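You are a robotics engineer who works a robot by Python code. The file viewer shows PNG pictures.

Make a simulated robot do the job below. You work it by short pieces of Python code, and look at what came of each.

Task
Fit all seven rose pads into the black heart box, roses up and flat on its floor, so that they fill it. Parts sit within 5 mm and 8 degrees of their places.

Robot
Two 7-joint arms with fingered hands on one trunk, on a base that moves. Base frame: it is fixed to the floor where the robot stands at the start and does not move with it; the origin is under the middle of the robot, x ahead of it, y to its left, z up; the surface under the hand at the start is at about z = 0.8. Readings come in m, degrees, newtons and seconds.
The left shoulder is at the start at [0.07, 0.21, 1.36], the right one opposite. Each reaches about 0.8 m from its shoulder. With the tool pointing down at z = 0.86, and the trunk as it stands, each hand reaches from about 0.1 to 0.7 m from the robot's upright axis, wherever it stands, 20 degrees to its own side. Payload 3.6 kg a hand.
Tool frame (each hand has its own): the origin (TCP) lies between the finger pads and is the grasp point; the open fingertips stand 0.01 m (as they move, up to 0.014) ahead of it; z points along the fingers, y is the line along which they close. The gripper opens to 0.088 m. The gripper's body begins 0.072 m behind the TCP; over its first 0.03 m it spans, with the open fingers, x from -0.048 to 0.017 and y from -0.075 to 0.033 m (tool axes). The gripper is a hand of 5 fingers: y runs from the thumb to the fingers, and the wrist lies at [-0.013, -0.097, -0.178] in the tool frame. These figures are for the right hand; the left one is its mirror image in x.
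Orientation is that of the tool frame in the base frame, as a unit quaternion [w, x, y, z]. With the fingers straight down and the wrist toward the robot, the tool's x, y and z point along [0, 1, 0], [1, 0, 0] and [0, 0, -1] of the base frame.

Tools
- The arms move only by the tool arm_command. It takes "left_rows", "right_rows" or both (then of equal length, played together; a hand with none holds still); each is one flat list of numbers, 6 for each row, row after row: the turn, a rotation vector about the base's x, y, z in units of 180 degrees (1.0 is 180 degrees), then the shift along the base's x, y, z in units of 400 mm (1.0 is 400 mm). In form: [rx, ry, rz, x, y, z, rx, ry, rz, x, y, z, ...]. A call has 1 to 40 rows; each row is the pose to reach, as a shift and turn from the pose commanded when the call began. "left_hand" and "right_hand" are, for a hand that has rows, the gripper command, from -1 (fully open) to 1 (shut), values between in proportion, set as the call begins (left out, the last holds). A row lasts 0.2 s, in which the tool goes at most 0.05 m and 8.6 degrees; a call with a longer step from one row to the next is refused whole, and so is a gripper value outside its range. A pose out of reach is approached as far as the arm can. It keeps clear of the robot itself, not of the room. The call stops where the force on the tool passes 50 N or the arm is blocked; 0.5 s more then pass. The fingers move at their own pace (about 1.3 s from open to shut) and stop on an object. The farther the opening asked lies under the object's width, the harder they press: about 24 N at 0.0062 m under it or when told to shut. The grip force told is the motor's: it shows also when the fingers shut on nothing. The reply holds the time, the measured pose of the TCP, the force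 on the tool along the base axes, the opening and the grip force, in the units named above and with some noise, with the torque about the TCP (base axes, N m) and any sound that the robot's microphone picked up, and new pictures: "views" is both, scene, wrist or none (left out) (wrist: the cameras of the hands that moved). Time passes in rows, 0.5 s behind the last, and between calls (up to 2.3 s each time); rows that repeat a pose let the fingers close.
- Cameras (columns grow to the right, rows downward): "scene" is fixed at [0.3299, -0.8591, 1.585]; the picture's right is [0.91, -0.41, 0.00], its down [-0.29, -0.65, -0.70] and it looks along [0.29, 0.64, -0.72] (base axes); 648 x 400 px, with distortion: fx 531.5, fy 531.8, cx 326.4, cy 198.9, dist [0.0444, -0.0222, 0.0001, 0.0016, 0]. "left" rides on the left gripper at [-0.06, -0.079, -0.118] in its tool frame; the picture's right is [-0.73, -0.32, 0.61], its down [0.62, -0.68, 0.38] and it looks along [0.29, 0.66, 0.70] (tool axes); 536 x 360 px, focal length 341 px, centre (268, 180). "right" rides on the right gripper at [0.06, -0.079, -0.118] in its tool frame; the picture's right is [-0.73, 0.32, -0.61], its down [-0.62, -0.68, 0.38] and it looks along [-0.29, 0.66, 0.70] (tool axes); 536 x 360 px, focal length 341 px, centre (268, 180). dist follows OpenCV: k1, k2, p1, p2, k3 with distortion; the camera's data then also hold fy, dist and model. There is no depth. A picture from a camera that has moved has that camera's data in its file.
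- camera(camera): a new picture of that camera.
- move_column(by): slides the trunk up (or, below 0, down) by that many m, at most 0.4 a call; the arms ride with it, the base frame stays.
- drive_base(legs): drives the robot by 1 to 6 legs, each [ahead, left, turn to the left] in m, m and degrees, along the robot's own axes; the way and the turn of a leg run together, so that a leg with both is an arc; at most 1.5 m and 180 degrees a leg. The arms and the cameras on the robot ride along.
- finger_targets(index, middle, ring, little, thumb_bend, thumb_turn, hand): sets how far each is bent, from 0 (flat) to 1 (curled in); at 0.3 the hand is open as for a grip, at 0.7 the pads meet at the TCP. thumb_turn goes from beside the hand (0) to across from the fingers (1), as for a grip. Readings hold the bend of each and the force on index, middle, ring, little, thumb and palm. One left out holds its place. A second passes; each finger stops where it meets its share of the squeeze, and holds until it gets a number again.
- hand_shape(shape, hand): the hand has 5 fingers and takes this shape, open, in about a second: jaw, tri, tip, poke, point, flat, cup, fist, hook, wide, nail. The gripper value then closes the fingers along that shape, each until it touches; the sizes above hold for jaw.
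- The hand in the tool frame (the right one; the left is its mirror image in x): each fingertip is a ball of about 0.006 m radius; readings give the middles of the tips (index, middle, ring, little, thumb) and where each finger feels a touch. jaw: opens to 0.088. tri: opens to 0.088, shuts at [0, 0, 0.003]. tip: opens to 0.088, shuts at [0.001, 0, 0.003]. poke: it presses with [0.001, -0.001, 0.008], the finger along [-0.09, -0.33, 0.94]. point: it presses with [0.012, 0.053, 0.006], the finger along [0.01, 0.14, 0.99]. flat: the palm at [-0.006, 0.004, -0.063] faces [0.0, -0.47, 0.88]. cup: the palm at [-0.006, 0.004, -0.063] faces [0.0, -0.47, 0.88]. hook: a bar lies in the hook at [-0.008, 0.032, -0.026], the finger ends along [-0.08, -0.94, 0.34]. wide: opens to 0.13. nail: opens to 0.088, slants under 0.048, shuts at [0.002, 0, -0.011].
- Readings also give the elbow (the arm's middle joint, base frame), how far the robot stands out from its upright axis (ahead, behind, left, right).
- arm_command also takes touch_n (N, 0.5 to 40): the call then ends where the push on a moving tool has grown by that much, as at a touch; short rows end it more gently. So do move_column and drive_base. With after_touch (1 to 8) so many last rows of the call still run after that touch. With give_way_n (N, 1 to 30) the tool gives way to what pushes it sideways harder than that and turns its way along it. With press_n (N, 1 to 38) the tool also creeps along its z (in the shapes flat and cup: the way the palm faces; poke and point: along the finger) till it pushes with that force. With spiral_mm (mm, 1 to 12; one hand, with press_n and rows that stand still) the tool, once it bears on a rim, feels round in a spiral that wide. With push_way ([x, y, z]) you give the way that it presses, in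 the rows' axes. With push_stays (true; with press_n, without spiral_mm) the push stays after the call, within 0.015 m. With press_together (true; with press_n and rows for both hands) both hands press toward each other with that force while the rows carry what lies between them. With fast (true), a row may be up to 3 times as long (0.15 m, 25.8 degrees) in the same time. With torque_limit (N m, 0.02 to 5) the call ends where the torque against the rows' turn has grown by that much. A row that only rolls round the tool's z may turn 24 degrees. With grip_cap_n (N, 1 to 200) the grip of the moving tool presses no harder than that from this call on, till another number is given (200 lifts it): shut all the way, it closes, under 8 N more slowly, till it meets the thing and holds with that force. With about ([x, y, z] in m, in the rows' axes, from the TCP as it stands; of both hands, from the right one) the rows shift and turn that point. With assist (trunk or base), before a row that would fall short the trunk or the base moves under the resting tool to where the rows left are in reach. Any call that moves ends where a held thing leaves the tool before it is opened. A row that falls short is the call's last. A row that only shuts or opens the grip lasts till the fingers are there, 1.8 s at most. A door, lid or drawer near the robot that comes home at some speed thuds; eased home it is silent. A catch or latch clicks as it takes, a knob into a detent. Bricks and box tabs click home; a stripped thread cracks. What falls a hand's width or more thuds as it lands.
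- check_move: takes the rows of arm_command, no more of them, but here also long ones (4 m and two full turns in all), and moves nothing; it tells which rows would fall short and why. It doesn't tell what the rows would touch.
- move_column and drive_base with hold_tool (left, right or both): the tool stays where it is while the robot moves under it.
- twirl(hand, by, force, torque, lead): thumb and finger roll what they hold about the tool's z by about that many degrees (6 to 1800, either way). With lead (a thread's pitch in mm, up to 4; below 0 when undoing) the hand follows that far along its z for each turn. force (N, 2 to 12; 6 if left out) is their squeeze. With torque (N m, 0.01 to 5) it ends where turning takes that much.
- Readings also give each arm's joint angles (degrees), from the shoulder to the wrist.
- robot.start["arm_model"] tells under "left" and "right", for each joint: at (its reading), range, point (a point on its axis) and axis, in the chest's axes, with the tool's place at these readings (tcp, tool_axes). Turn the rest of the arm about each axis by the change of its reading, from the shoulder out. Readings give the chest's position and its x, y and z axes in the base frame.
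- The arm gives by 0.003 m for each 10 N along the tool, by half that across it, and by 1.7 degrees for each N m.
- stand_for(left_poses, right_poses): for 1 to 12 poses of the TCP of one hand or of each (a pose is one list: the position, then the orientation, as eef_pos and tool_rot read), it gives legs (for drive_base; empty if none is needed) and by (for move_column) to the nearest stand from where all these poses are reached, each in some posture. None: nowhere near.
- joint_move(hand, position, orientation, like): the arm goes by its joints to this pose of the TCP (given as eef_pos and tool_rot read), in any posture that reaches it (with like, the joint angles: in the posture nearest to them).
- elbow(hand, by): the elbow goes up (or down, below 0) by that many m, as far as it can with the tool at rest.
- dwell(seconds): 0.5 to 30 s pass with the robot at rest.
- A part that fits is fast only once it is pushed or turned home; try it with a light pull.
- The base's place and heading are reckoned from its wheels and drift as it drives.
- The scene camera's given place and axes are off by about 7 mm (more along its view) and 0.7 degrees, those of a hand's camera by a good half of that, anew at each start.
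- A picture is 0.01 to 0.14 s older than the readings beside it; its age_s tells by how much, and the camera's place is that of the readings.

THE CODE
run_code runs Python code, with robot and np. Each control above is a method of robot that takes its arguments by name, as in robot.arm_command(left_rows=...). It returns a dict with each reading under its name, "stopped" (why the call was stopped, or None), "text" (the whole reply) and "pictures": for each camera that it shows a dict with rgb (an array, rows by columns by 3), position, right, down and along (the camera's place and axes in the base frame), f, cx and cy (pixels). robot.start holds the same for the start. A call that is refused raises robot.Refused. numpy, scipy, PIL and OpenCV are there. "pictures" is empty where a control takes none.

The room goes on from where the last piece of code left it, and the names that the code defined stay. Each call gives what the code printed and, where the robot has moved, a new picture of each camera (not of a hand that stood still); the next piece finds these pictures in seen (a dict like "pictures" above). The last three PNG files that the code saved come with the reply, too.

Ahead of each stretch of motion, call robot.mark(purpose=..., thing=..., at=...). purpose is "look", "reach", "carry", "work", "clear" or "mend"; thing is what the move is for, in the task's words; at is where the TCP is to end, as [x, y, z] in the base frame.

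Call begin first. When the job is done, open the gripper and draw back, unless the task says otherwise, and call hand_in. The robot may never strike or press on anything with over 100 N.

Request:
begin()

```text
The code runs in /workdir/runs/start0.
t: 0.0
left_eef_pos: [0.5717, 0.0136, 1.0057]
left_tool_rot: [-0.001, 0.707, 0.707, 0.0]
left_ft_force: [0.9, -0.4, -0.6]
left_ft_torque: [0.02, -0.03, -0.02]
left_gripper_width: 0.0875
left_grasp_force: 0.1
left_shape: jaw
left_bend: [0.3, 0.3, 0.3, 0.3, 0.3, 0.97]
left_finger forces: [0.0, 0.0, 0.0, 0.0, 0.0, 0.1]
left_fingertips: [[-0.0055, 0.0492, 0.002], [0.0092, 0.0503, 0.0028], [0.0241, 0.0495, 0.0002], [0.0359, 0.0477, -0.0167], [-0.0002, -0.05, 0.0007]]
left_joint angles: [28.3, -3.0, -31.2, 86.1, -7.2, -80.2, 31.8]
left_elbow: [0.2375, 0.177, 1.1011]
right_eef_pos: [0.3771, -0.4312, 1.0304]
right_tool_rot: [-0.001, 0.708, 0.707, 0.0]
right_ft_force: [-0.1, -1.1, -0.1]
right_ft_torque: [0.02, -0.01, 0.02]
right_gripper_width: 0.0876
right_grasp_force: 0.0
right_shape: jaw
right_bend: [0.3, 0.3, 0.3, 0.3, 0.3, 0.97]
right_finger forces: [0.1, 0.0, 0.0, 0.0, 0.0, 0.0]
right_fingertips: [[0.0051, 0.0484, 0.002], [-0.0088, 0.0504, 0.0034], [-0.0235, 0.0498, -0.0003], [-0.0361, 0.0478, -0.0157], [-0.0005, -0.0496, 0.0006]]
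right_joint angles: [-41.2, 57.3, 29.6, 120.8, 52.5, -53.0, 14.6]
right_elbow: [-0.0124, -0.4799, 1.2304]
trunk travel left (down, up): [-0.896, 0.044]
robot x, y, heading: [0.0021, 0.0007, 0.2]
stands out: [0.636, 0.267, 0.268, 0.548]
chest position: [0.0031, -0.0022, 1.3599]
chest axes: [[1.0, 0.0, -0.0018], [0.0, 1.0, 0.0016], [0.0018, -0.0016, 1.0]]
at 0 s; pictures: scene, right, left
```

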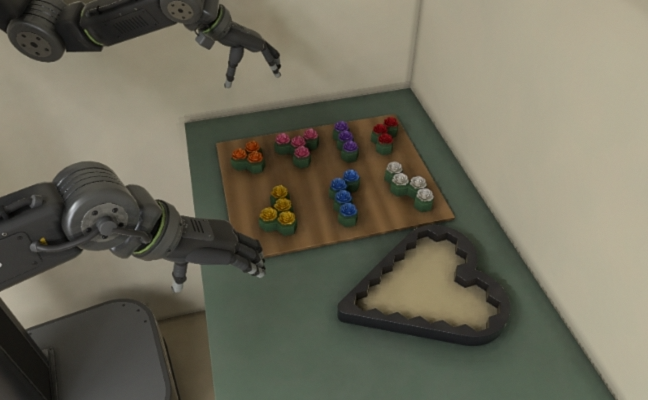

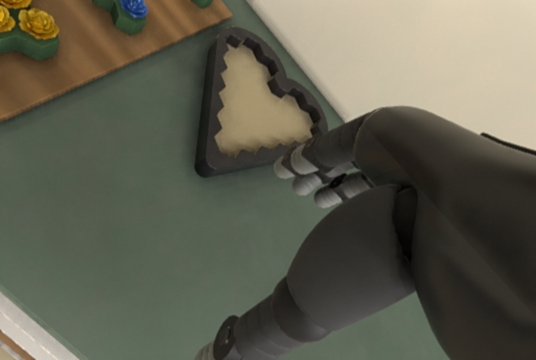

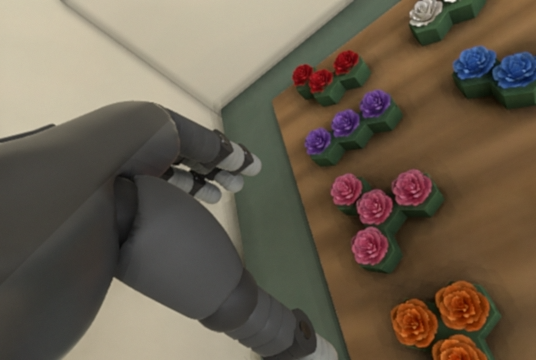

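```python
import cv2, numpy as np
from PIL import Image
S=robot.start
print(S.keys())
for k,v in S['pictures'].items():
    print(k,{a:(b if a!='rgb' else b.shape) for a,b in v.items()})
def save(img,name,crop=None,scale=1):
    im=Image.fromarray(np.ascontiguousarray(img))
    if crop: im=im.crop(crop)
    if scale!=1: im=im.resize((int(im.width*scale),int(im.height*scale)),Image.BICUBIC)
    im.save(name)
P0=S['pictures']
save(P0['scene']['rgb'],'s_board.png',(200,100,470,270),5)
save(P0['scene']['rgb'],'s_box.png',(325,210,525,360),6)
save(P0['left']['rgb'],'l0.png',(250,0,536,360),3)
print(S['arm_model'])
import os; print(os.getcwd())
```

```text
dict_keys(['stopped', 'text', 't', 'left_eef_pos', 'left_tool_rot', 'left_ft_force', 'left_ft_torque', 'left_gripper_width', 'left_grasp_force', 'left_shape', 'left_bend', 'left_finger forces', 'left_fingertips', 'left_joint angles', 'left_elbow', 'right_eef_pos', 'right_tool_rot', 'right_ft_force', 'right_ft_torque', 'right_gripper_width', 'right_grasp_force', 'right_shape', 'right_bend', 'right_finger forces', 'right_fingertips', 'right_joint angles', 'right_elbow', 'trunk travel left (down, up)', 'robot x, y, heading', 'stands out', 'chest position', 'chest axes', 'pictures', 'arm_model'])
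scene {'position': array([ 0.3299, -0.8591,  1.585 ]), 'right': array([ 0.9126, -0.4088,  0.    ]), 'down': array([-0.2928, -0.6536, -0.698 ]), 'along': array([ 0.2853,  0.637 , -0.7161]), 'f': 531.5, 'cx': 326.4, 'cy': 198.9, 'fy': 531.8, 'dist': array([ 0.0444, -0.0222,  0.0001,  0.0016,  0.    ]), 'model': 'radial', 'age_s': 0.104, 'rgb': (400, 648, 3)}
right {'position': array([ 0.297 , -0.3719,  1.1494]), 'right': array([ 0.3241, -0.726 ,  0.6066]), 'down': array([-0.6813, -0.6239, -0.3828]), 'along': array([ 0.6563, -0.2891, -0.6969]), 'f': 340.9, 'cx': 268.0, 'cy': 180.0, 'age_s': 0.026, 'rgb': (360, 536, 3)}
left {'position': array([ 0.493 , -0.0472,  1.1227]), 'right': array([-0.3227, -0.7248, -0.6087]), 'down': array([-0.6823,  0.6239, -0.3811]), 'along': array([ 0.6561,  0.2923, -0.6958]), 'f': 340.9, 'cx': 268.0, 'cy': 180.0, 'age_s': 0.042, 'rgb': (360, 536, 3)}
{'left': {'at': [28.28, -3.05, -31.17, 86.13, -7.2, -80.25, 31.82], 'range': [[-66.0, 170.0], [-23.0, 147.0], [-147.0, 147.0], [2.0, 144.0], [-164.0, 164.0], [-81.0, 81.0], [-172.0, 172.0]], 'point': [[0.0676, 0.1446, 0.0], [0.0676, 0.2125, -0.0001], [0.1113, 0.2075, -0.0809], [0.2347, 0.1807, -0.257], [0.3188, 0.1318, -0.2487], [0.4713, 0.0291, -0.1752], [0.5045, 0.029, -0.219]], 'axis': [[0.0, -1.0, 0.0016], [0.8798, 0.0008, 0.4754], [-0.4747, 0.0546, 0.8784], [-0.477, -0.8547, -0.2047], [-0.77, 0.5187, -0.3715], [-0.4202, -0.8504, -0.3165], [-0.6036, 0.0015, 0.7973]], 'slides': [False, False, False, False, False, False, False], 'tcp': [0.5686, 0.0162, -0.3527], 'tool_axes': [[-0.0001, 1.0, -0.002], [1.0, 0.0001, 0.0023], [0.0023, -0.002, -1.0]]}, 'right': {'at': [-41.2, 57.33, 29.58, 120.81, 52.45, -52.97, 14.61], 'range': [[-66.0, 170.0], [-23.0, 147.0], [-147.0, 147.0], [2.0, 144.0], [-164.0, 164.0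], [-81.0, 81.0], [-172.0, 172.0]], 'point': [[0.0676, -0.1401, 0.0005], [0.0676, -0.2081, 0.0006], [0.0349, -0.2856, -0.0367], [-0.0142, -0.4743, -0.1313], [0.082, -0.4805, -0.1466], [0.2759, -0.4404, -0.1494], [0.3091, -0.4405, -0.1932]], 'axis': [[0.0, -1.0, 0.0016], [-0.7536, 0.0011, 0.6574], [-0.3549, -0.8424, -0.4054], [0.1092, -0.468, 0.8769], [0.9792, 0.2022, -0.0141], [0.2019, -0.9673, 0.1535], [0.6036, -0.0005, -0.7973]], 'slides': [False, False, False, False, False, False, False], 'tcp': [0.3732, -0.428, -0.327], 'tool_axes': [[-0.0009, 1.0, -0.0013], [1.0, 0.0009, 0.0023], [0.0023, -0.0013, -1.0]]}}
/workdir/runs/start0
at 0 s; pictures: s_board.png, s_box.png, l0.png
```

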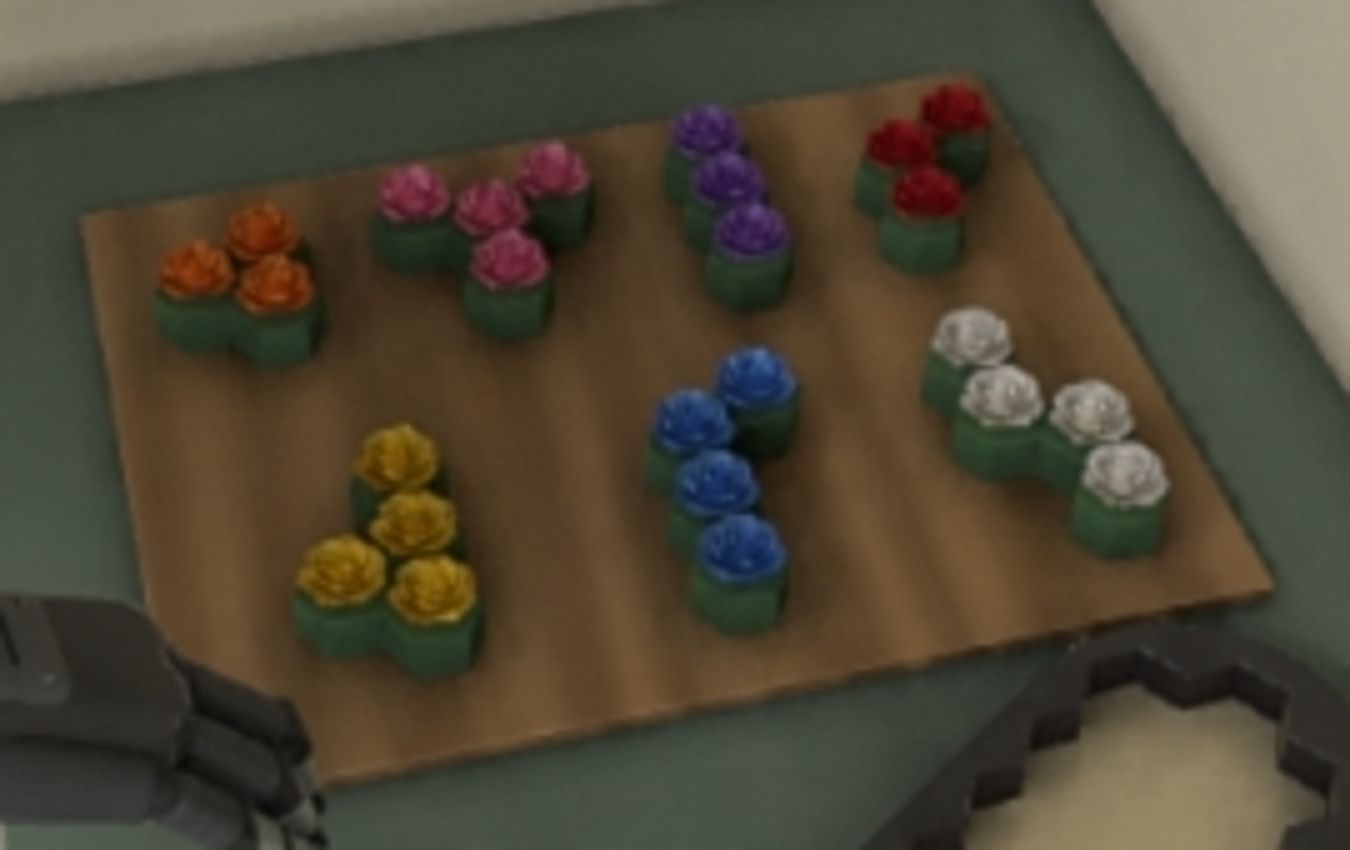

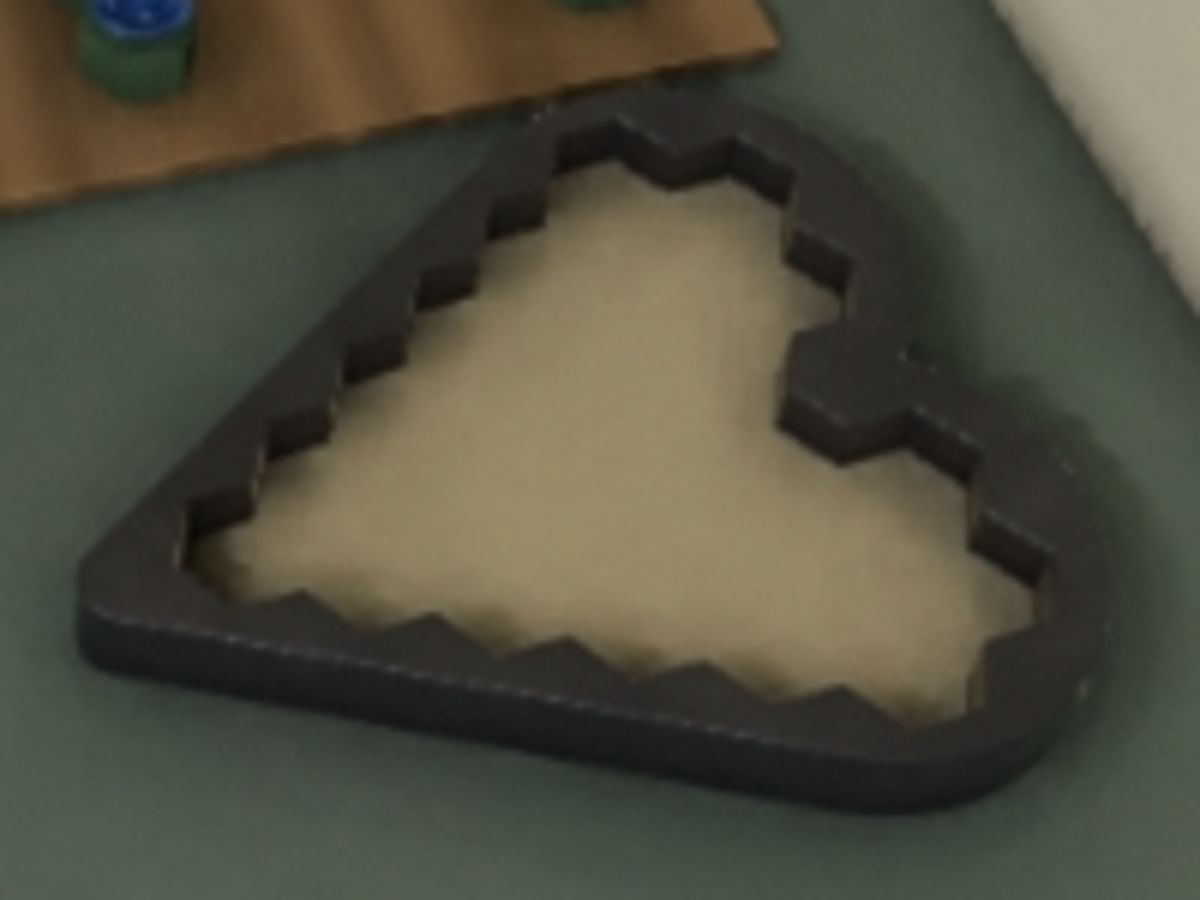

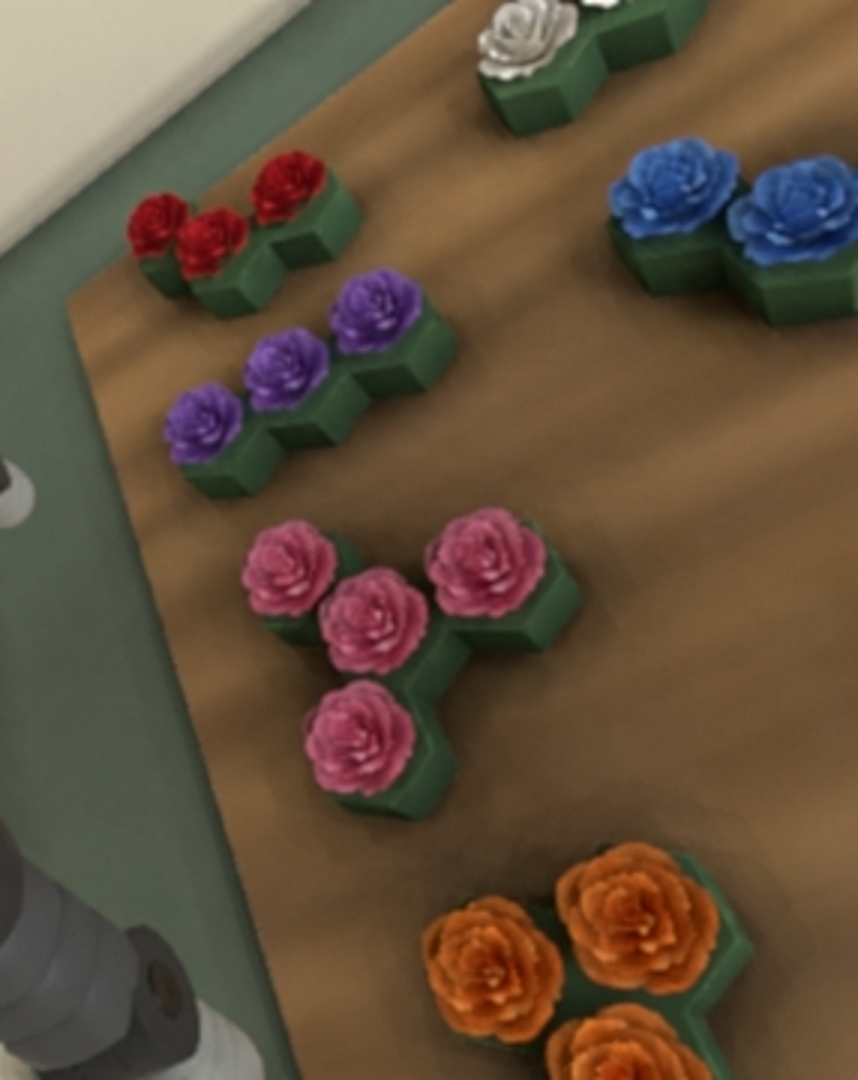

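```python
from scipy.spatial.transform import Rotation as Rot
from scipy.optimize import least_squares
def grab(cam,n=6):
    ims=[];last=None
    for i in range(n):
        r=robot.camera(camera=cam); last=r['pictures'][cam]; ims.append(last['rgb'].astype(np.float32))
    d=dict(last); d['rgb']=np.clip(np.mean(ims,0)+.5,0,255).astype(np.uint8); d['all']=ims
    return d,r
def camR(c): 
    R=np.array([c['right'],c['down'],c['along']],float)
    u,s,vt=np.linalg.svd(R); return u@vt
def proj(c,X):
    X=np.atleast_2d(np.array(X,float))
    p=(X-np.array(c['position']))@camR(c).T
    x=p[:,0]/p[:,2];y=p[:,1]/p[:,2]
    if c.get('dist') is not None:
        k1,k2,p1,p2,k3=c['dist'];r2=x*x+y*y
        g=1+k1*r2+k2*r2*r2+k3*r2**3
        x,y=x*g+2*p1*x*y+p2*(r2+2*x*x), y*g+p1*(r2+2*y*y)+2*p2*x*y
    return np.stack([c['f']*x+c['cx'],c.get('fy',c['f'])*y+c['cy']],1)
def ray(c,uv):
    uv=np.atleast_2d(np.array(uv,float))
    K=np.array([[c['f'],0,c['cx']],[0,c.get('fy',c['f']),c['cy']],[0,0,1]])
    d=c.get('dist'); d=np.zeros(5) if d is None else np.array(d,float)
    n=cv2.undistortPoints(uv.reshape(-1,1,2),K,d).reshape(-1,2)
    v=np.c_[n,np.ones(len(n))]@camR(c)
    return v/np.linalg.norm(v,axis=1,keepdims=True)
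def onz(c,uv,z):
    v=ray(c,uv);p=np.array(c['position']);t=(z-p[2])/v[:,2]
    return p+v*t[:,None]
def ortho(c,z,x0,x1,y0,y1,res=0.0005):
    # picture: up = +x, left = +y
    xs=np.arange(x1,x0,-res);ys=np.arange(y1,y0,-res)
    X,Y=np.meshgrid(xs,ys,indexing='ij')
    uv=proj(c,np.c_[X.ravel(),Y.ravel(),np.full(X.size,z)]).astype(np.float32)
    return cv2.remap(c['rgb'],uv[:,0].reshape(X.shape),uv[:,1].reshape(X.shape),cv2.INTER_CUBIC)
SC0,r=grab('scene',8); L0,_=grab('left',5); R0,_=grab('right',5)
print(r['text'])
print([np.std(SC0['all'][i]-SC0['all'][i+1]) for i in range(3)])
save(ortho(SC0,0.82,0.3,0.9,-0.6,0.15,0.0006),'o_scene.png')
save(R0['rgb'],'r0.png',(170,10,350,190),6)
save(R0['rgb'],'r0b.png',(0,0,260,130),5)
```

```text
taken
[np.float32(1.0831585), np.float32(1.0814391), np.float32(1.0806094)]
at 0 s; pictures: o_scene.png, r0.png, r0b.png
```

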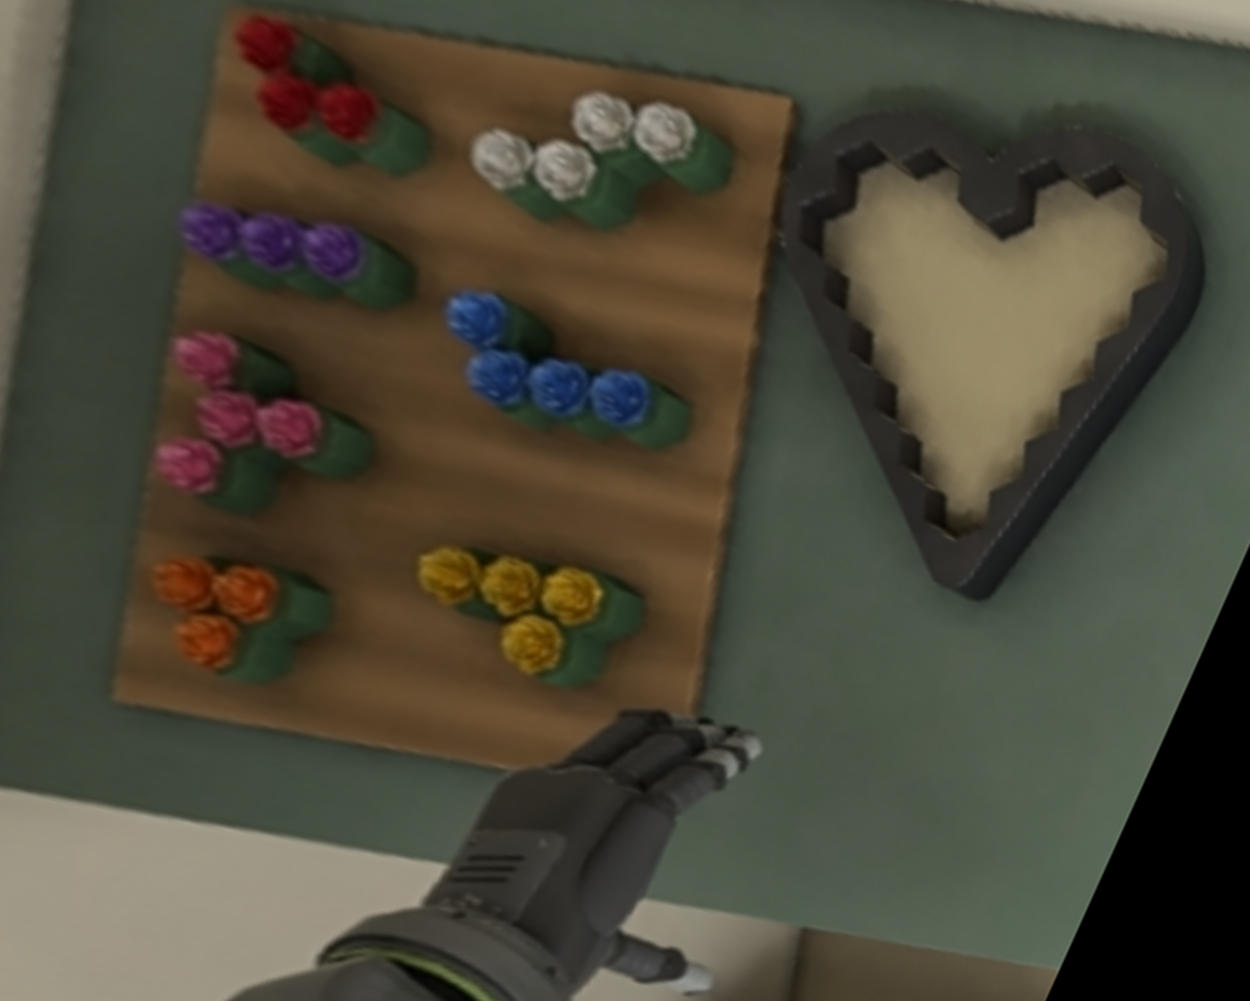

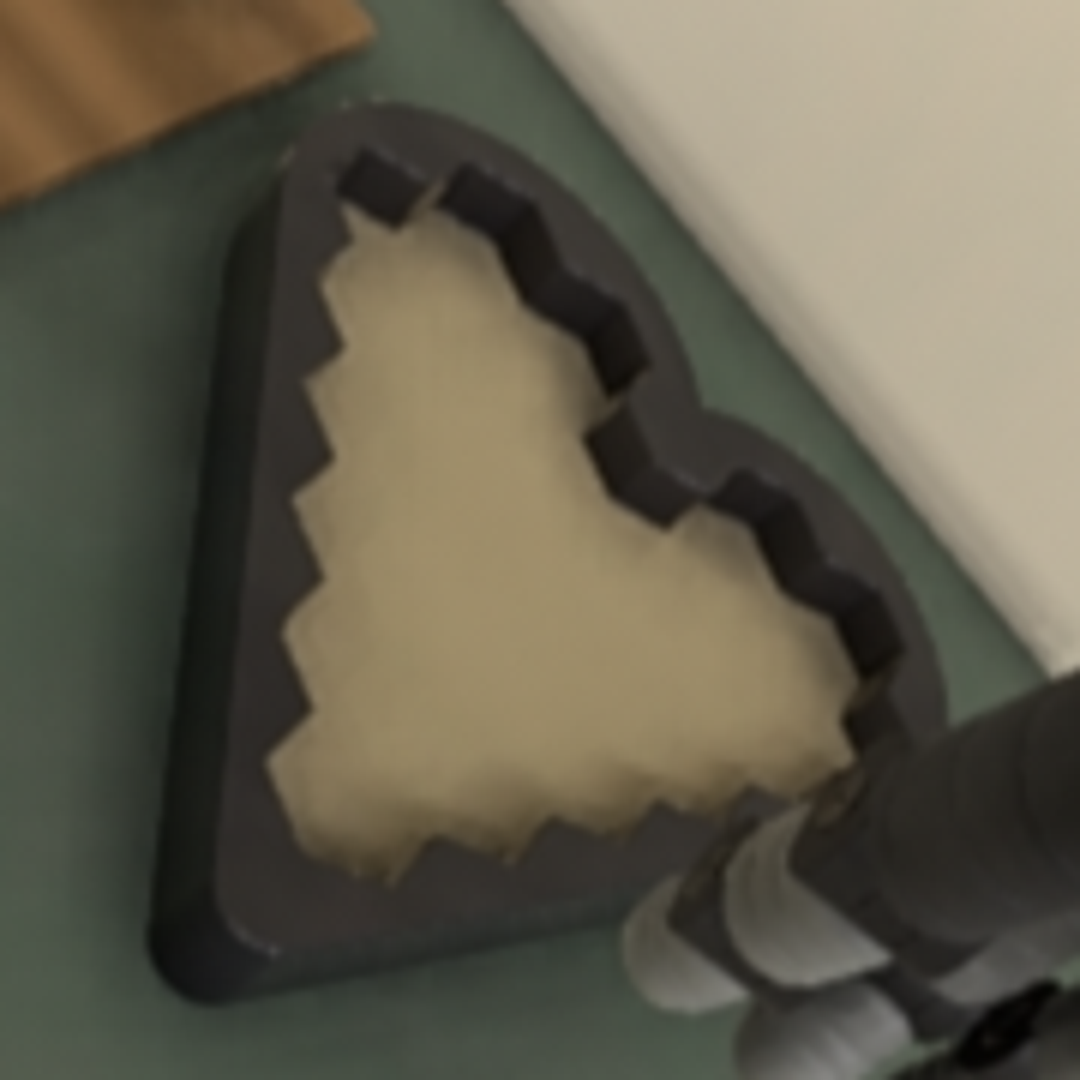

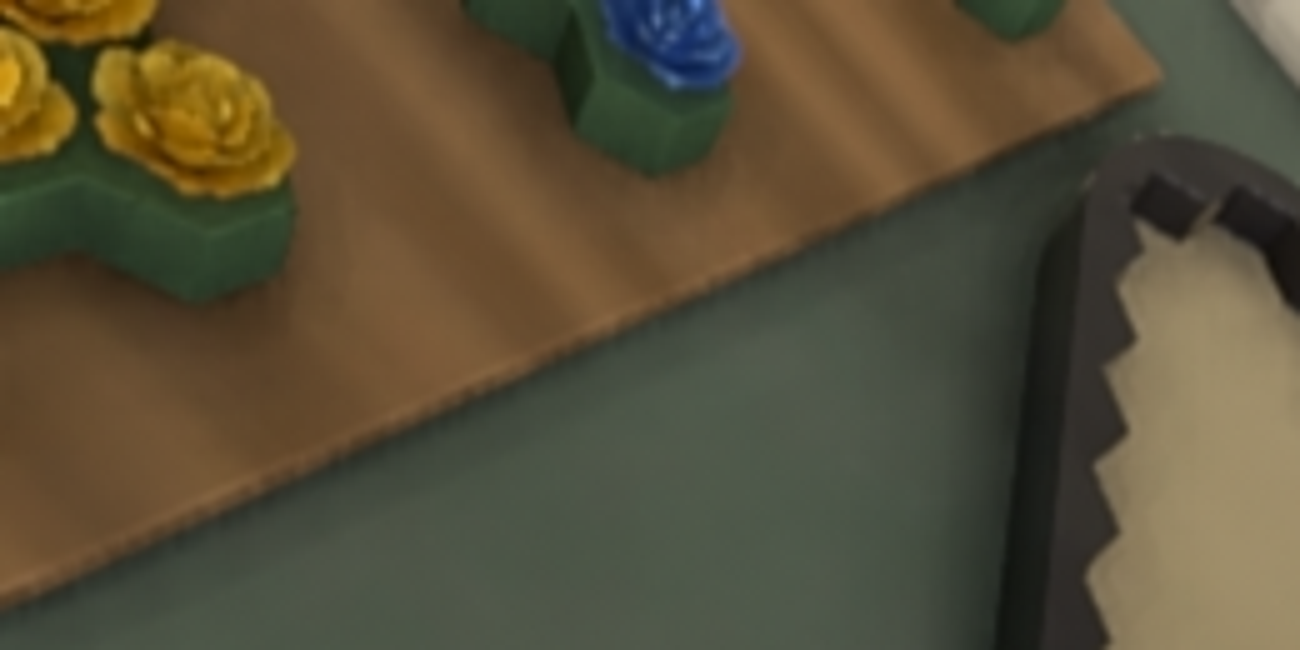

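```python
save(L0['rgb'],'l1.png',(320,160,520,360),6)
g=(255*(L0['rgb']/255.)**0.6).astype(np.uint8)
save(g,'l2.png',(380,0,536,120),8)
a=(255*(R0['rgb']/255.)**0.7).astype(np.uint8); b=(255*(SC0['rgb']/255.)**0.6).astype(np.uint8)
W=np.zeros((400,648+536,3),np.uint8);W[:,:648]=b;W[:360,648:]=a
save(W,'both.png',None,1.5)
```

```text
at 0 s; pictures: l1.png, l2.png, both.png
```

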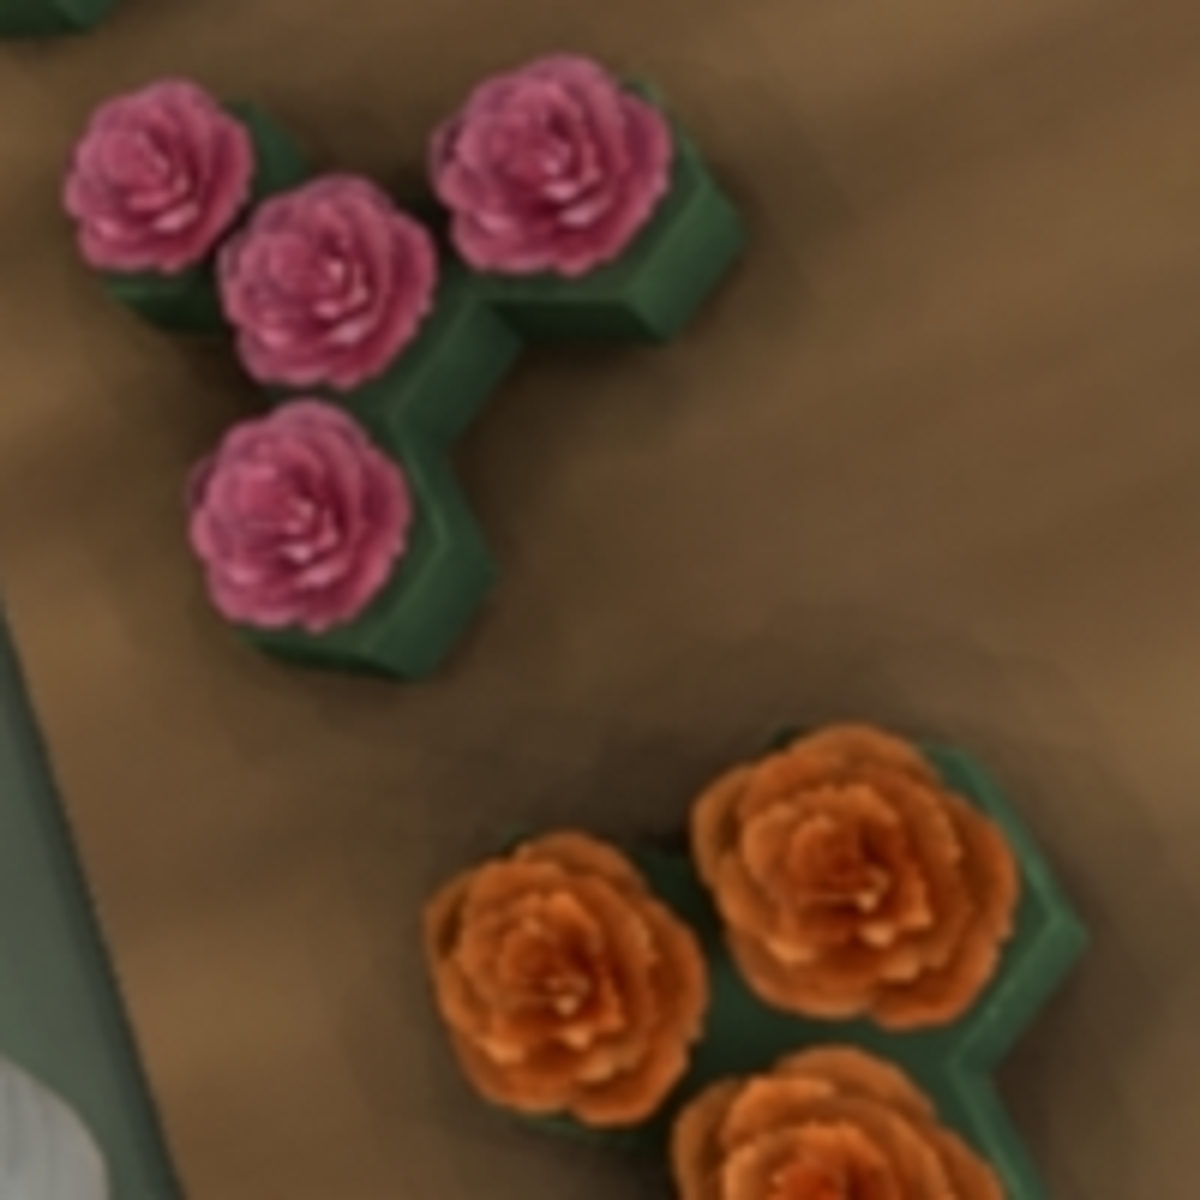

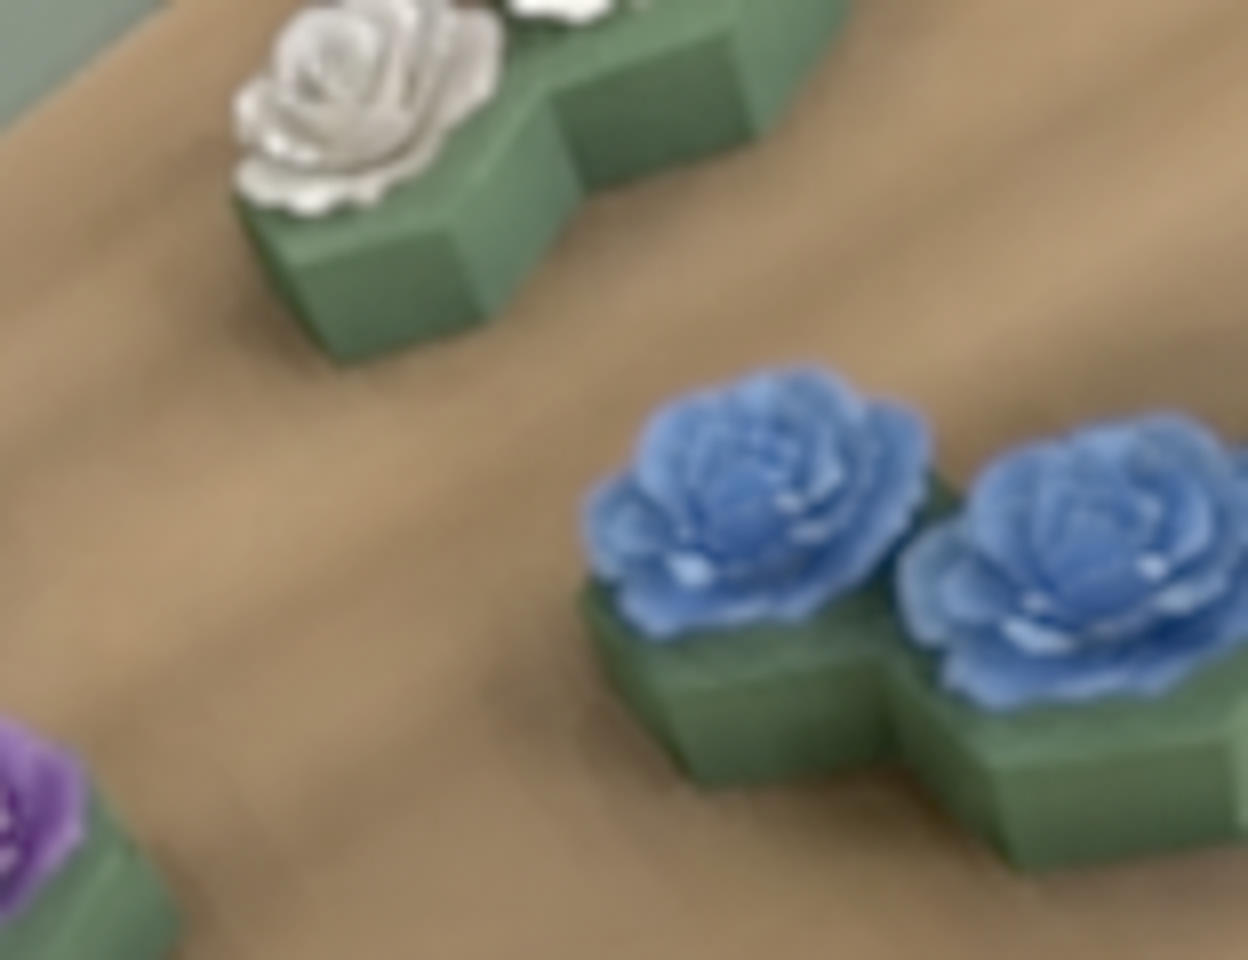

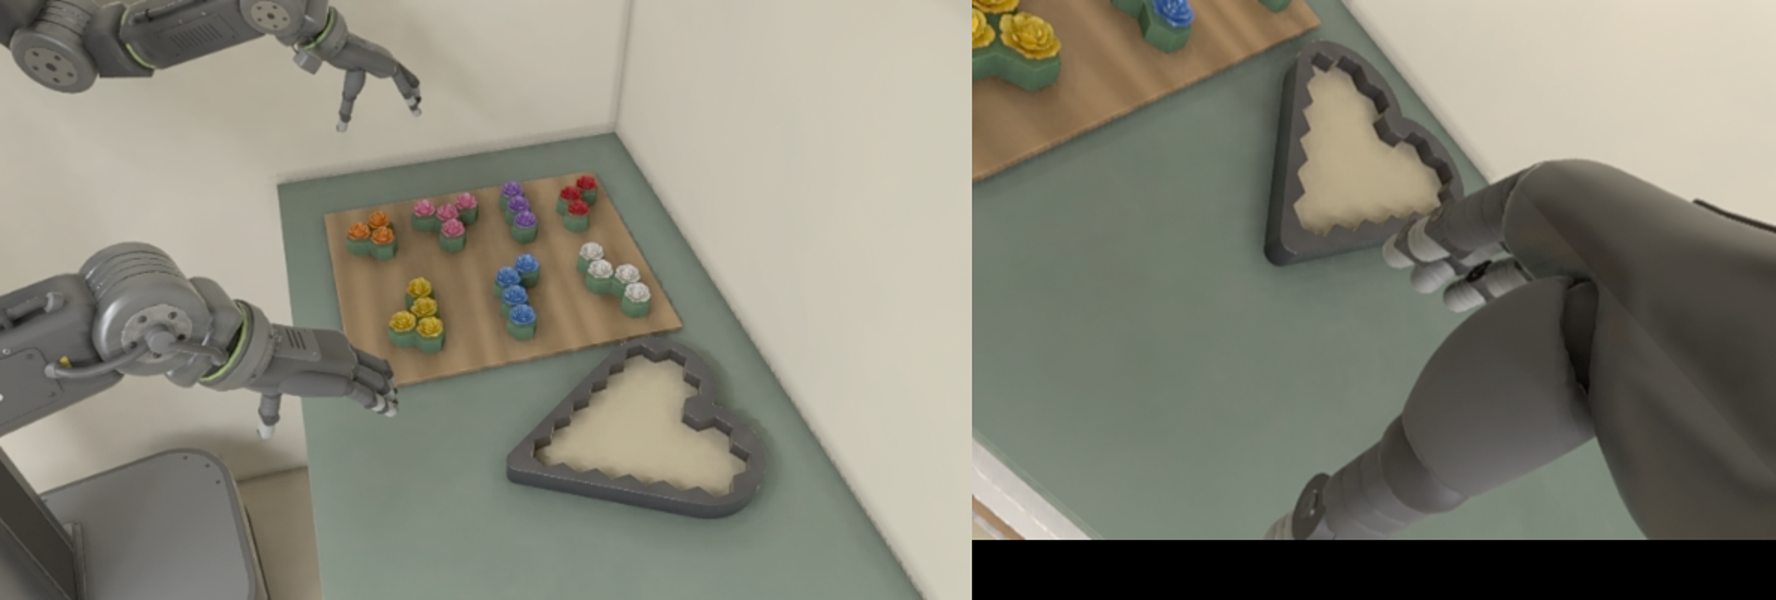

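```python
np.set_printoptions(precision=4,suppress=True,linewidth=160)
print('floor-wall',onz(SC0,[(162,321),(203,311)],0.0))
print('counter',onz(SC0,[(185,122),(410,88),(214,399),(615,399)],0.8))
print('counter L',onz(L0,[(220,108),(354,0)],0.8), 'R',onz(R0,[(0,288),(80,359),(255,0),(345,112)],0.8))
def tri(obs):
    A=np.zeros((3,3));b=np.zeros(3)
    for c,uv in obs:
        v=ray(c,uv)[0];M=np.eye(3)-np.outer(v,v);A+=M;b+=M@c['position']
    X=np.linalg.solve(A,b)
    return X,[np.round(proj(c,X)[0]-uv,1) for c,uv in obs]
print('board corner far-left',tri([(SC0,(200+978/5,100+72/5)),(L0,(250+66/3,302/3))]))
print('board corner far-right',tri([(SC0,(325+779/6,210+43/6)),(R0,(170+376/6,10+30/6))]))
print('notch floor',tri([(SC0,(325+843/6,210+465/6)),(R0,(170+668/6,10+530/6))]))
print('white bottom',tri([(SC0,(200+1120/5,100+560/5)),(R0,(1012/5,43/5))]))
print('orange rose',tri([(SC0,(200+276/5,100+278/5)),(L0,(320+570/6,160+985/6))]),tri([(SC0,(200+276/5,100+278/5)),(L0,(320+860/6,160+875/6))]))
print('pink rose',tri([(SC0,(200+511/5,100+254/5)),(L0,(320+560/6,160+160/6))]))
save((255*(R0['rgb']/255.)**0.8).astype(np.uint8),'r1.png',(0,260,130,360),8)
```

```text
floor-wall [[0.2165 0.2517 0.    ]
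 [0.3529 0.2328 0.    ]]
counter [[ 0.4387  0.2119  0.8   ]
 [ 1.0023  0.1152  0.8   ]
 [ 0.317  -0.4744  0.8   ]
 [ 0.8647 -0.7165  0.8   ]]
counter L [[ 1.0082  0.1128  0.8   ]
 [ 0.9585 -0.1567  0.8   ]] R [[ 0.3471 -0.3493  0.8   ]
 [ 0.331  -0.4333  0.8   ]
 [ 0.9742 -0.326   0.8   ]
 [ 0.9224 -0.6094  0.8   ]]
board corner far-left (array([0.9081, 0.0237, 0.8079]), [array([ 0. , -0.1]), array([0.2, 0.1])])
board corner far-right (array([ 0.8443, -0.3222,  0.8179]), [array([ 0. , -0.8]), array([-0.,  1.])])
notch floor (array([ 0.7687, -0.4683,  0.8182]), [array([ 0.2, -1. ]), array([-0.1,  1. ])])
white bottom (array([ 0.798 , -0.2848,  0.8159]), [array([ 0. , -0.7]), array([0., 1.])])
orange rose (array([0.5543, 0.022 , 0.8055]), [array([ 1.4, -0.5]), array([2.3, 4. ])]) (array([ 0.5423, -0.0218,  0.8441]), [array([ 1. , -0.4]), array([2.1, 3.2])])
pink rose (array([ 0.6373, -0.0486,  0.8451]), [array([ 0.4, -0.3]), array([1., 1.])])
at 0 s; pictures: r1.png
```

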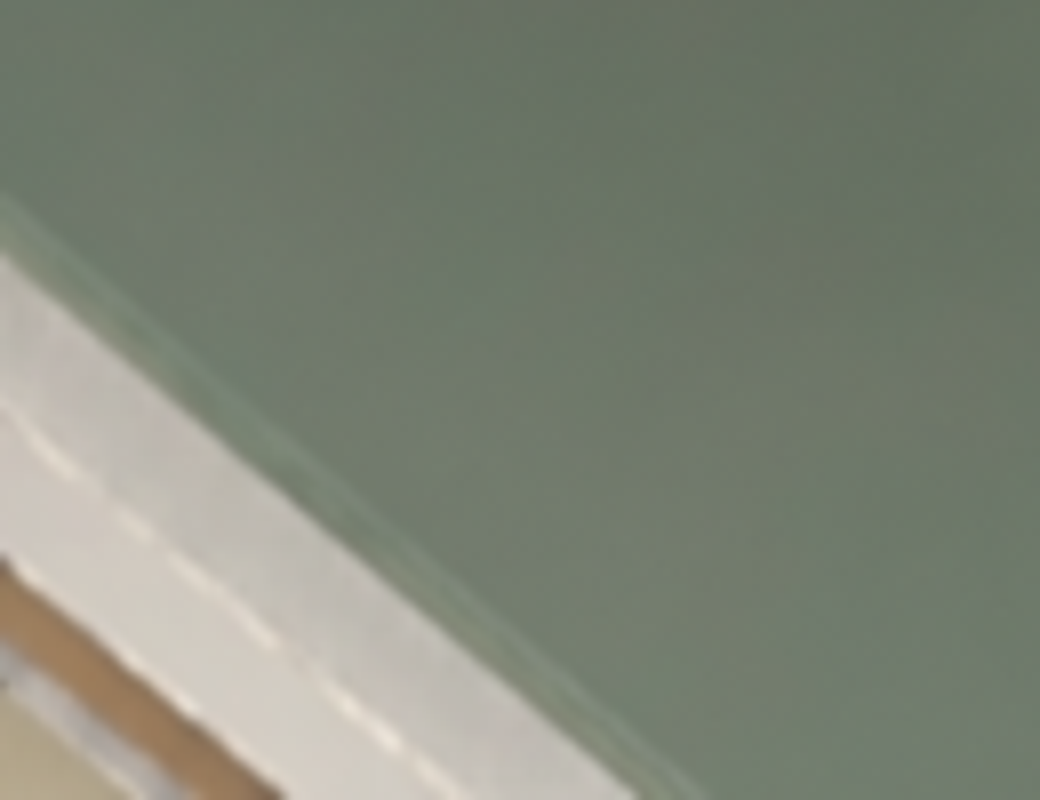

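```python
rc={'orange':[(197,268),(262,230),(276,283)],'pink':[(490,207),(412,192),(554,170),(511,259)],'purple':[(729,180),(706,130),(752,230)],
'red':[(901,145),(954,108),(928,192)],'yellow':[(415,523),(398,457),(433,590),(341,571)],'blue':[(717,483),(756,377),(693,421),(741,548)],'white':[(1001,396),(972,337),(1091,412),(1125,475)]}
S3=np.sqrt(3)
# axial (r,j): local x = r*sqrt3/2, local y = j - r/2
def cxy(c): 
    c=np.atleast_2d(np.array(c,float)); return np.c_[c[:,0]*S3/2,c[:,1]-c[:,0]/2]
def R2(a): return np.array([[np.cos(a),-np.sin(a)],[np.sin(a),np.cos(a)]])
SH={};PP={}
for k,v in rc.items():
    X=onz(SC0,np.array(v)/5+[200,100],0.84)[:,:2]
    d=(X-X[0])@R2(np.radians(-10))/0.0365
    r_=np.round(d[:,0]/(S3/2));j_=np.round(d[:,1]+r_/2)
    SH[k]=[(int(a),int(b)) for a,b in zip(r_,j_)]
    f=lambda q:((cxy(SH[k])*q[3])@R2(q[2]).T+q[:2]-X).ravel()
    s=least_squares(f,[*X[0],-0.17,0.036]);PP[k]=s.x[:3]
    print(k,SH[k],s.x[:2],np.degrees(s.x[2]).round(1),s.x[3].round(4),np.abs(s.fun).max().round(4))
HEART=[(r,j) for r in range(6) for j in range(r+1)]+[(6,1),(6,2),(6,4),(6,5)]
def rot60(c): # +60 deg
    p=cxy(c)@R2(np.pi/3).T; r_=np.round(p[:,0]/(S3/2)); return [(int(a),int(round(b+a/2))) for a,b in zip(r_,p[:,1])]
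PL={}
for k in SH:
    c=SH[k];d={}
    for n in range(6):
        for h in HEART:
            cc=[(a+h[0],b+h[1]) for a,b in c]
            if all(x in HEART for x in cc): d.setdefault(frozenset(cc),[]).append((n,h))
        c=rot60(c)
    PL[k]=d
sols=[]
def solve(free,left,cur):
    if not left: sols.append(dict(cur));return
    h=min(free)
    for k in left:
        for s in PL[k]:
            if h in s and s<=free:
                cur[k]=s;solve(free-s,left-{k},cur);del cur[k]
solve(frozenset(HEART),frozenset(SH),{})
print(len(sols))
ch={'orange':'O','pink':'K','purple':'P','red':'R','yellow':'Y','blue':'B','white':'W'}
def show(s):
    m={c:ch[k] for k in s for c in s[k]};out=[]
    for r in range(6,-1,-1):
        out.append((' '*(6-r)+' '.join(m.get((r,j),' ') for j in range(r,-1,-1))).ljust(15))
    return out
for i in range(0,min(len(sols),48),8):
    for rows in zip(*[show(s) for s in sols[i:i+8]]): print(' '.join(rows))
    print([ {k[:2]:[n for n,h in PL[k][s[k]]] for k in SH} for s in sols[i:i+8]] if len(sols)<10 else '')
```

```text
orange [(0, 0), (1, 1), (1, 0)] [0.5124 0.0024] -9.4 0.0358 0.0001
pink [(0, 0), (-1, 0), (1, 1), (0, -1)] [ 0.6426 -0.0109] -9.8 0.0366 0.0008
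purple [(0, 0), (0, 1), (0, -1)] [ 0.7452 -0.0364] -9.2 0.0361 0.0005
red [(0, 0), (1, 1), (0, -1)] [ 0.8267 -0.0454] -8.9 0.0359 0.0008
yellow [(0, 0), (0, 1), (0, -1), (-1, -1)] [ 0.5438 -0.1758] -10.3 0.0368 0.0003
blue [(0, 0), (1, 2), (0, 1), (0, -1)] [ 0.6597 -0.2042] -10.2 0.0363 0.0003
white [(0, 0), (0, 1), (1, 0), (1, -1)] [ 0.7863 -0.2066] -9.8 0.0364 0.0003
1
  R W   K O    
 R W K K O O   
  R W B K Y    
   W B Y Y     
    P B Y      
     P B       
      P        
[{'or': [1, 3, 5], 'pi': [1, 3, 5], 'pu': [2, 5], 're': [5], 'ye': [4], 'bl': [5], 'wh': [1, 4]}]
at 0 s; pictures: none, as the robot has not moved
```

```python
SOL=sols[0]
def outline(cells):
    # CCW vertices (unit pitch) and the inward shift of each for a unit inset
    C=cxy(cells);E={}
    key=lambda p:(round(p[0]*2*S3),round(p[1]*2))
    for c in C:
        V=[c+np.array([np.cos(a),np.sin(a)])/S3 for a in np.arange(6)*np.pi/3]
        for i in range(6): E[(key(V[i]),key(V[(i+1)%6]))]=V[i]
    B={a:(b,p) for (a,b),p in E.items() if (b,a) not in E}
    a=min(B);out=[];s=a
    while True:
        b,p=B[a];out.append(p);a=b
        if a==s:break
    V=np.array(out);T=np.roll(V,-1,0)-V;T/=np.linalg.norm(T,axis=1,keepdims=True)
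    N=np.c_[-T[:,1],T[:,0]];Np=np.roll(N,1,0);M=(N+Np)/(1+(N*Np).sum(1))[:,None]
    return V,M
HV,HM=outline(HEART);print(len(HV),HV[:3])
OUT={k:outline(SH[k]) for k in SH}
# vertex 0 is the tip; CCW goes along the right (-y) side
sc_top={0:(180,568),-1:(188,503),-2:(250,487),-3:(266,425),-4:(330,407),-5:(343,350),-6:(405,332),-7:(418,272),-8:(476,258),-9:(490,203),-10:(545,190),-11:(556,138),-12:(614,120),-13:(675,158),-14:(735,138),-15:(793,175),-16:(792,228),-17:(852,263),-18:(845,320),-19:(795,335),-20:(785,395),-21:(845,428),-22:(912,408),-23:(978,450),-24:(975,510),-25:(1052,557),
1:(235,605),2:(302,590),3:(368,632),4:(435,613),5:(505,657),6:(570,637),7:(640,678),8:(707,660),9:(778,703),10:(843,688),11:(912,728)}
sc_bot={-2:(252,518),-4:(330,440),-6:(405,367),-8:(474,296),-10:(543,226),-12:(612,160),-13:(672,193),-14:(730,175),-16:(783,265),-20:(778,428),-21:(843,465),-22:(905,447),-24:(968,548)}
r_top={-1:(268,765),-2:(312,708),-3:(283,632),-4:(325,578),-5:(293,500),-6:(333,458),-7:(305,385),-8:(345,345),-9:(322,285),-11:(338,190),-12:(365,148),-14:(468,162),-19:(620,398),-22:(745,468),1:(392,885),2:(432,835),3:(512,865),4:(552,815),6:(658,797),8:(752,785)}
def boxpts(q,idx,top):
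    V=(HV*q[3]-HM*q[4])@R2(q[2]).T+q[:2]
    return np.c_[V[idx],np.full(len(idx),q[5]+q[6]*top)]
def f(q):
    e=[]
    for c,d,top,o in ((SC0,sc_top,1,(325,210)),(SC0,sc_bot,0,(325,210))):
        e.append((proj(c,boxpts(q,list(d),top))-(np.array(list(d.values()))/6+o)).ravel())
    e.append([(q[5]-0.81)*1000])
    return np.concatenate(e)
s=least_squares(f,[0.6,-0.44,-0.14,0.036,0.001,0.81,0.015],loss='soft_l1');print(s.x,np.degrees(s.x[2]),np.abs(s.fun).max(),np.std(s.fun));QB=s.x
def overlay(c,lines,crop,scale,name,gam=0.7):
    img=(255*(c['rgb']/255.)**gam).astype(np.uint8)
    im=np.array(Image.fromarray(img).crop(crop).resize((int((crop[2]-crop[0])*scale),int((crop[3]-crop[1])*scale)),Image.BICUBIC))
    for X,col,closed in lines:
        uv=(proj(c,X)-crop[:2])*scale-0.5
        if closed is None:
            for p in uv: cv2.circle(im,tuple((p*16).astype(int).tolist()),24,col,-1,cv2.LINE_AA,4)
        else: cv2.polylines(im,[(uv*16).astype(np.int32)],closed,col,1,cv2.LINE_AA,4)
    if name: Image.fromarray(im).save(name)
    return im
ii=list(range(len(HV)))
Ls=[(boxpts(QB,ii,1),(255,0,0),True),(boxpts(QB,ii,0),(0,255,255),True)]
overlay(SC0,Ls,(325,210,525,360),6,'a.png');overlay(R0,Ls,(170,10,350,190),6,'b.png')
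def padpts(k,q,z,p=0.0365,g=0.001):
    V,M=OUT[k];V=(V*p+M*g)@R2(q[2]).T+q[:2];return np.c_[V,np.full(len(V),z)]
Ls=[(padpts(k,PP[k],z),col,True) for k in SH for z,col in ((0.81,(0,255,255)),(0.83,(255,255,0)))]
overlay(L0,Ls,(280,0,536,360),3.5,'c.png');
```

```text
40 [[-0.5774  0.    ]
 [-0.2887 -0.5   ]
 [ 0.2887 -0.5   ]]
[ 0.5948 -0.4302 -0.0975  0.0362  0.0003  0.81    0.0177] -5.5843365468801185 1.1773275376083348 0.4569394191812131
at 0 s; pictures: a.png, b.png, c.png
```

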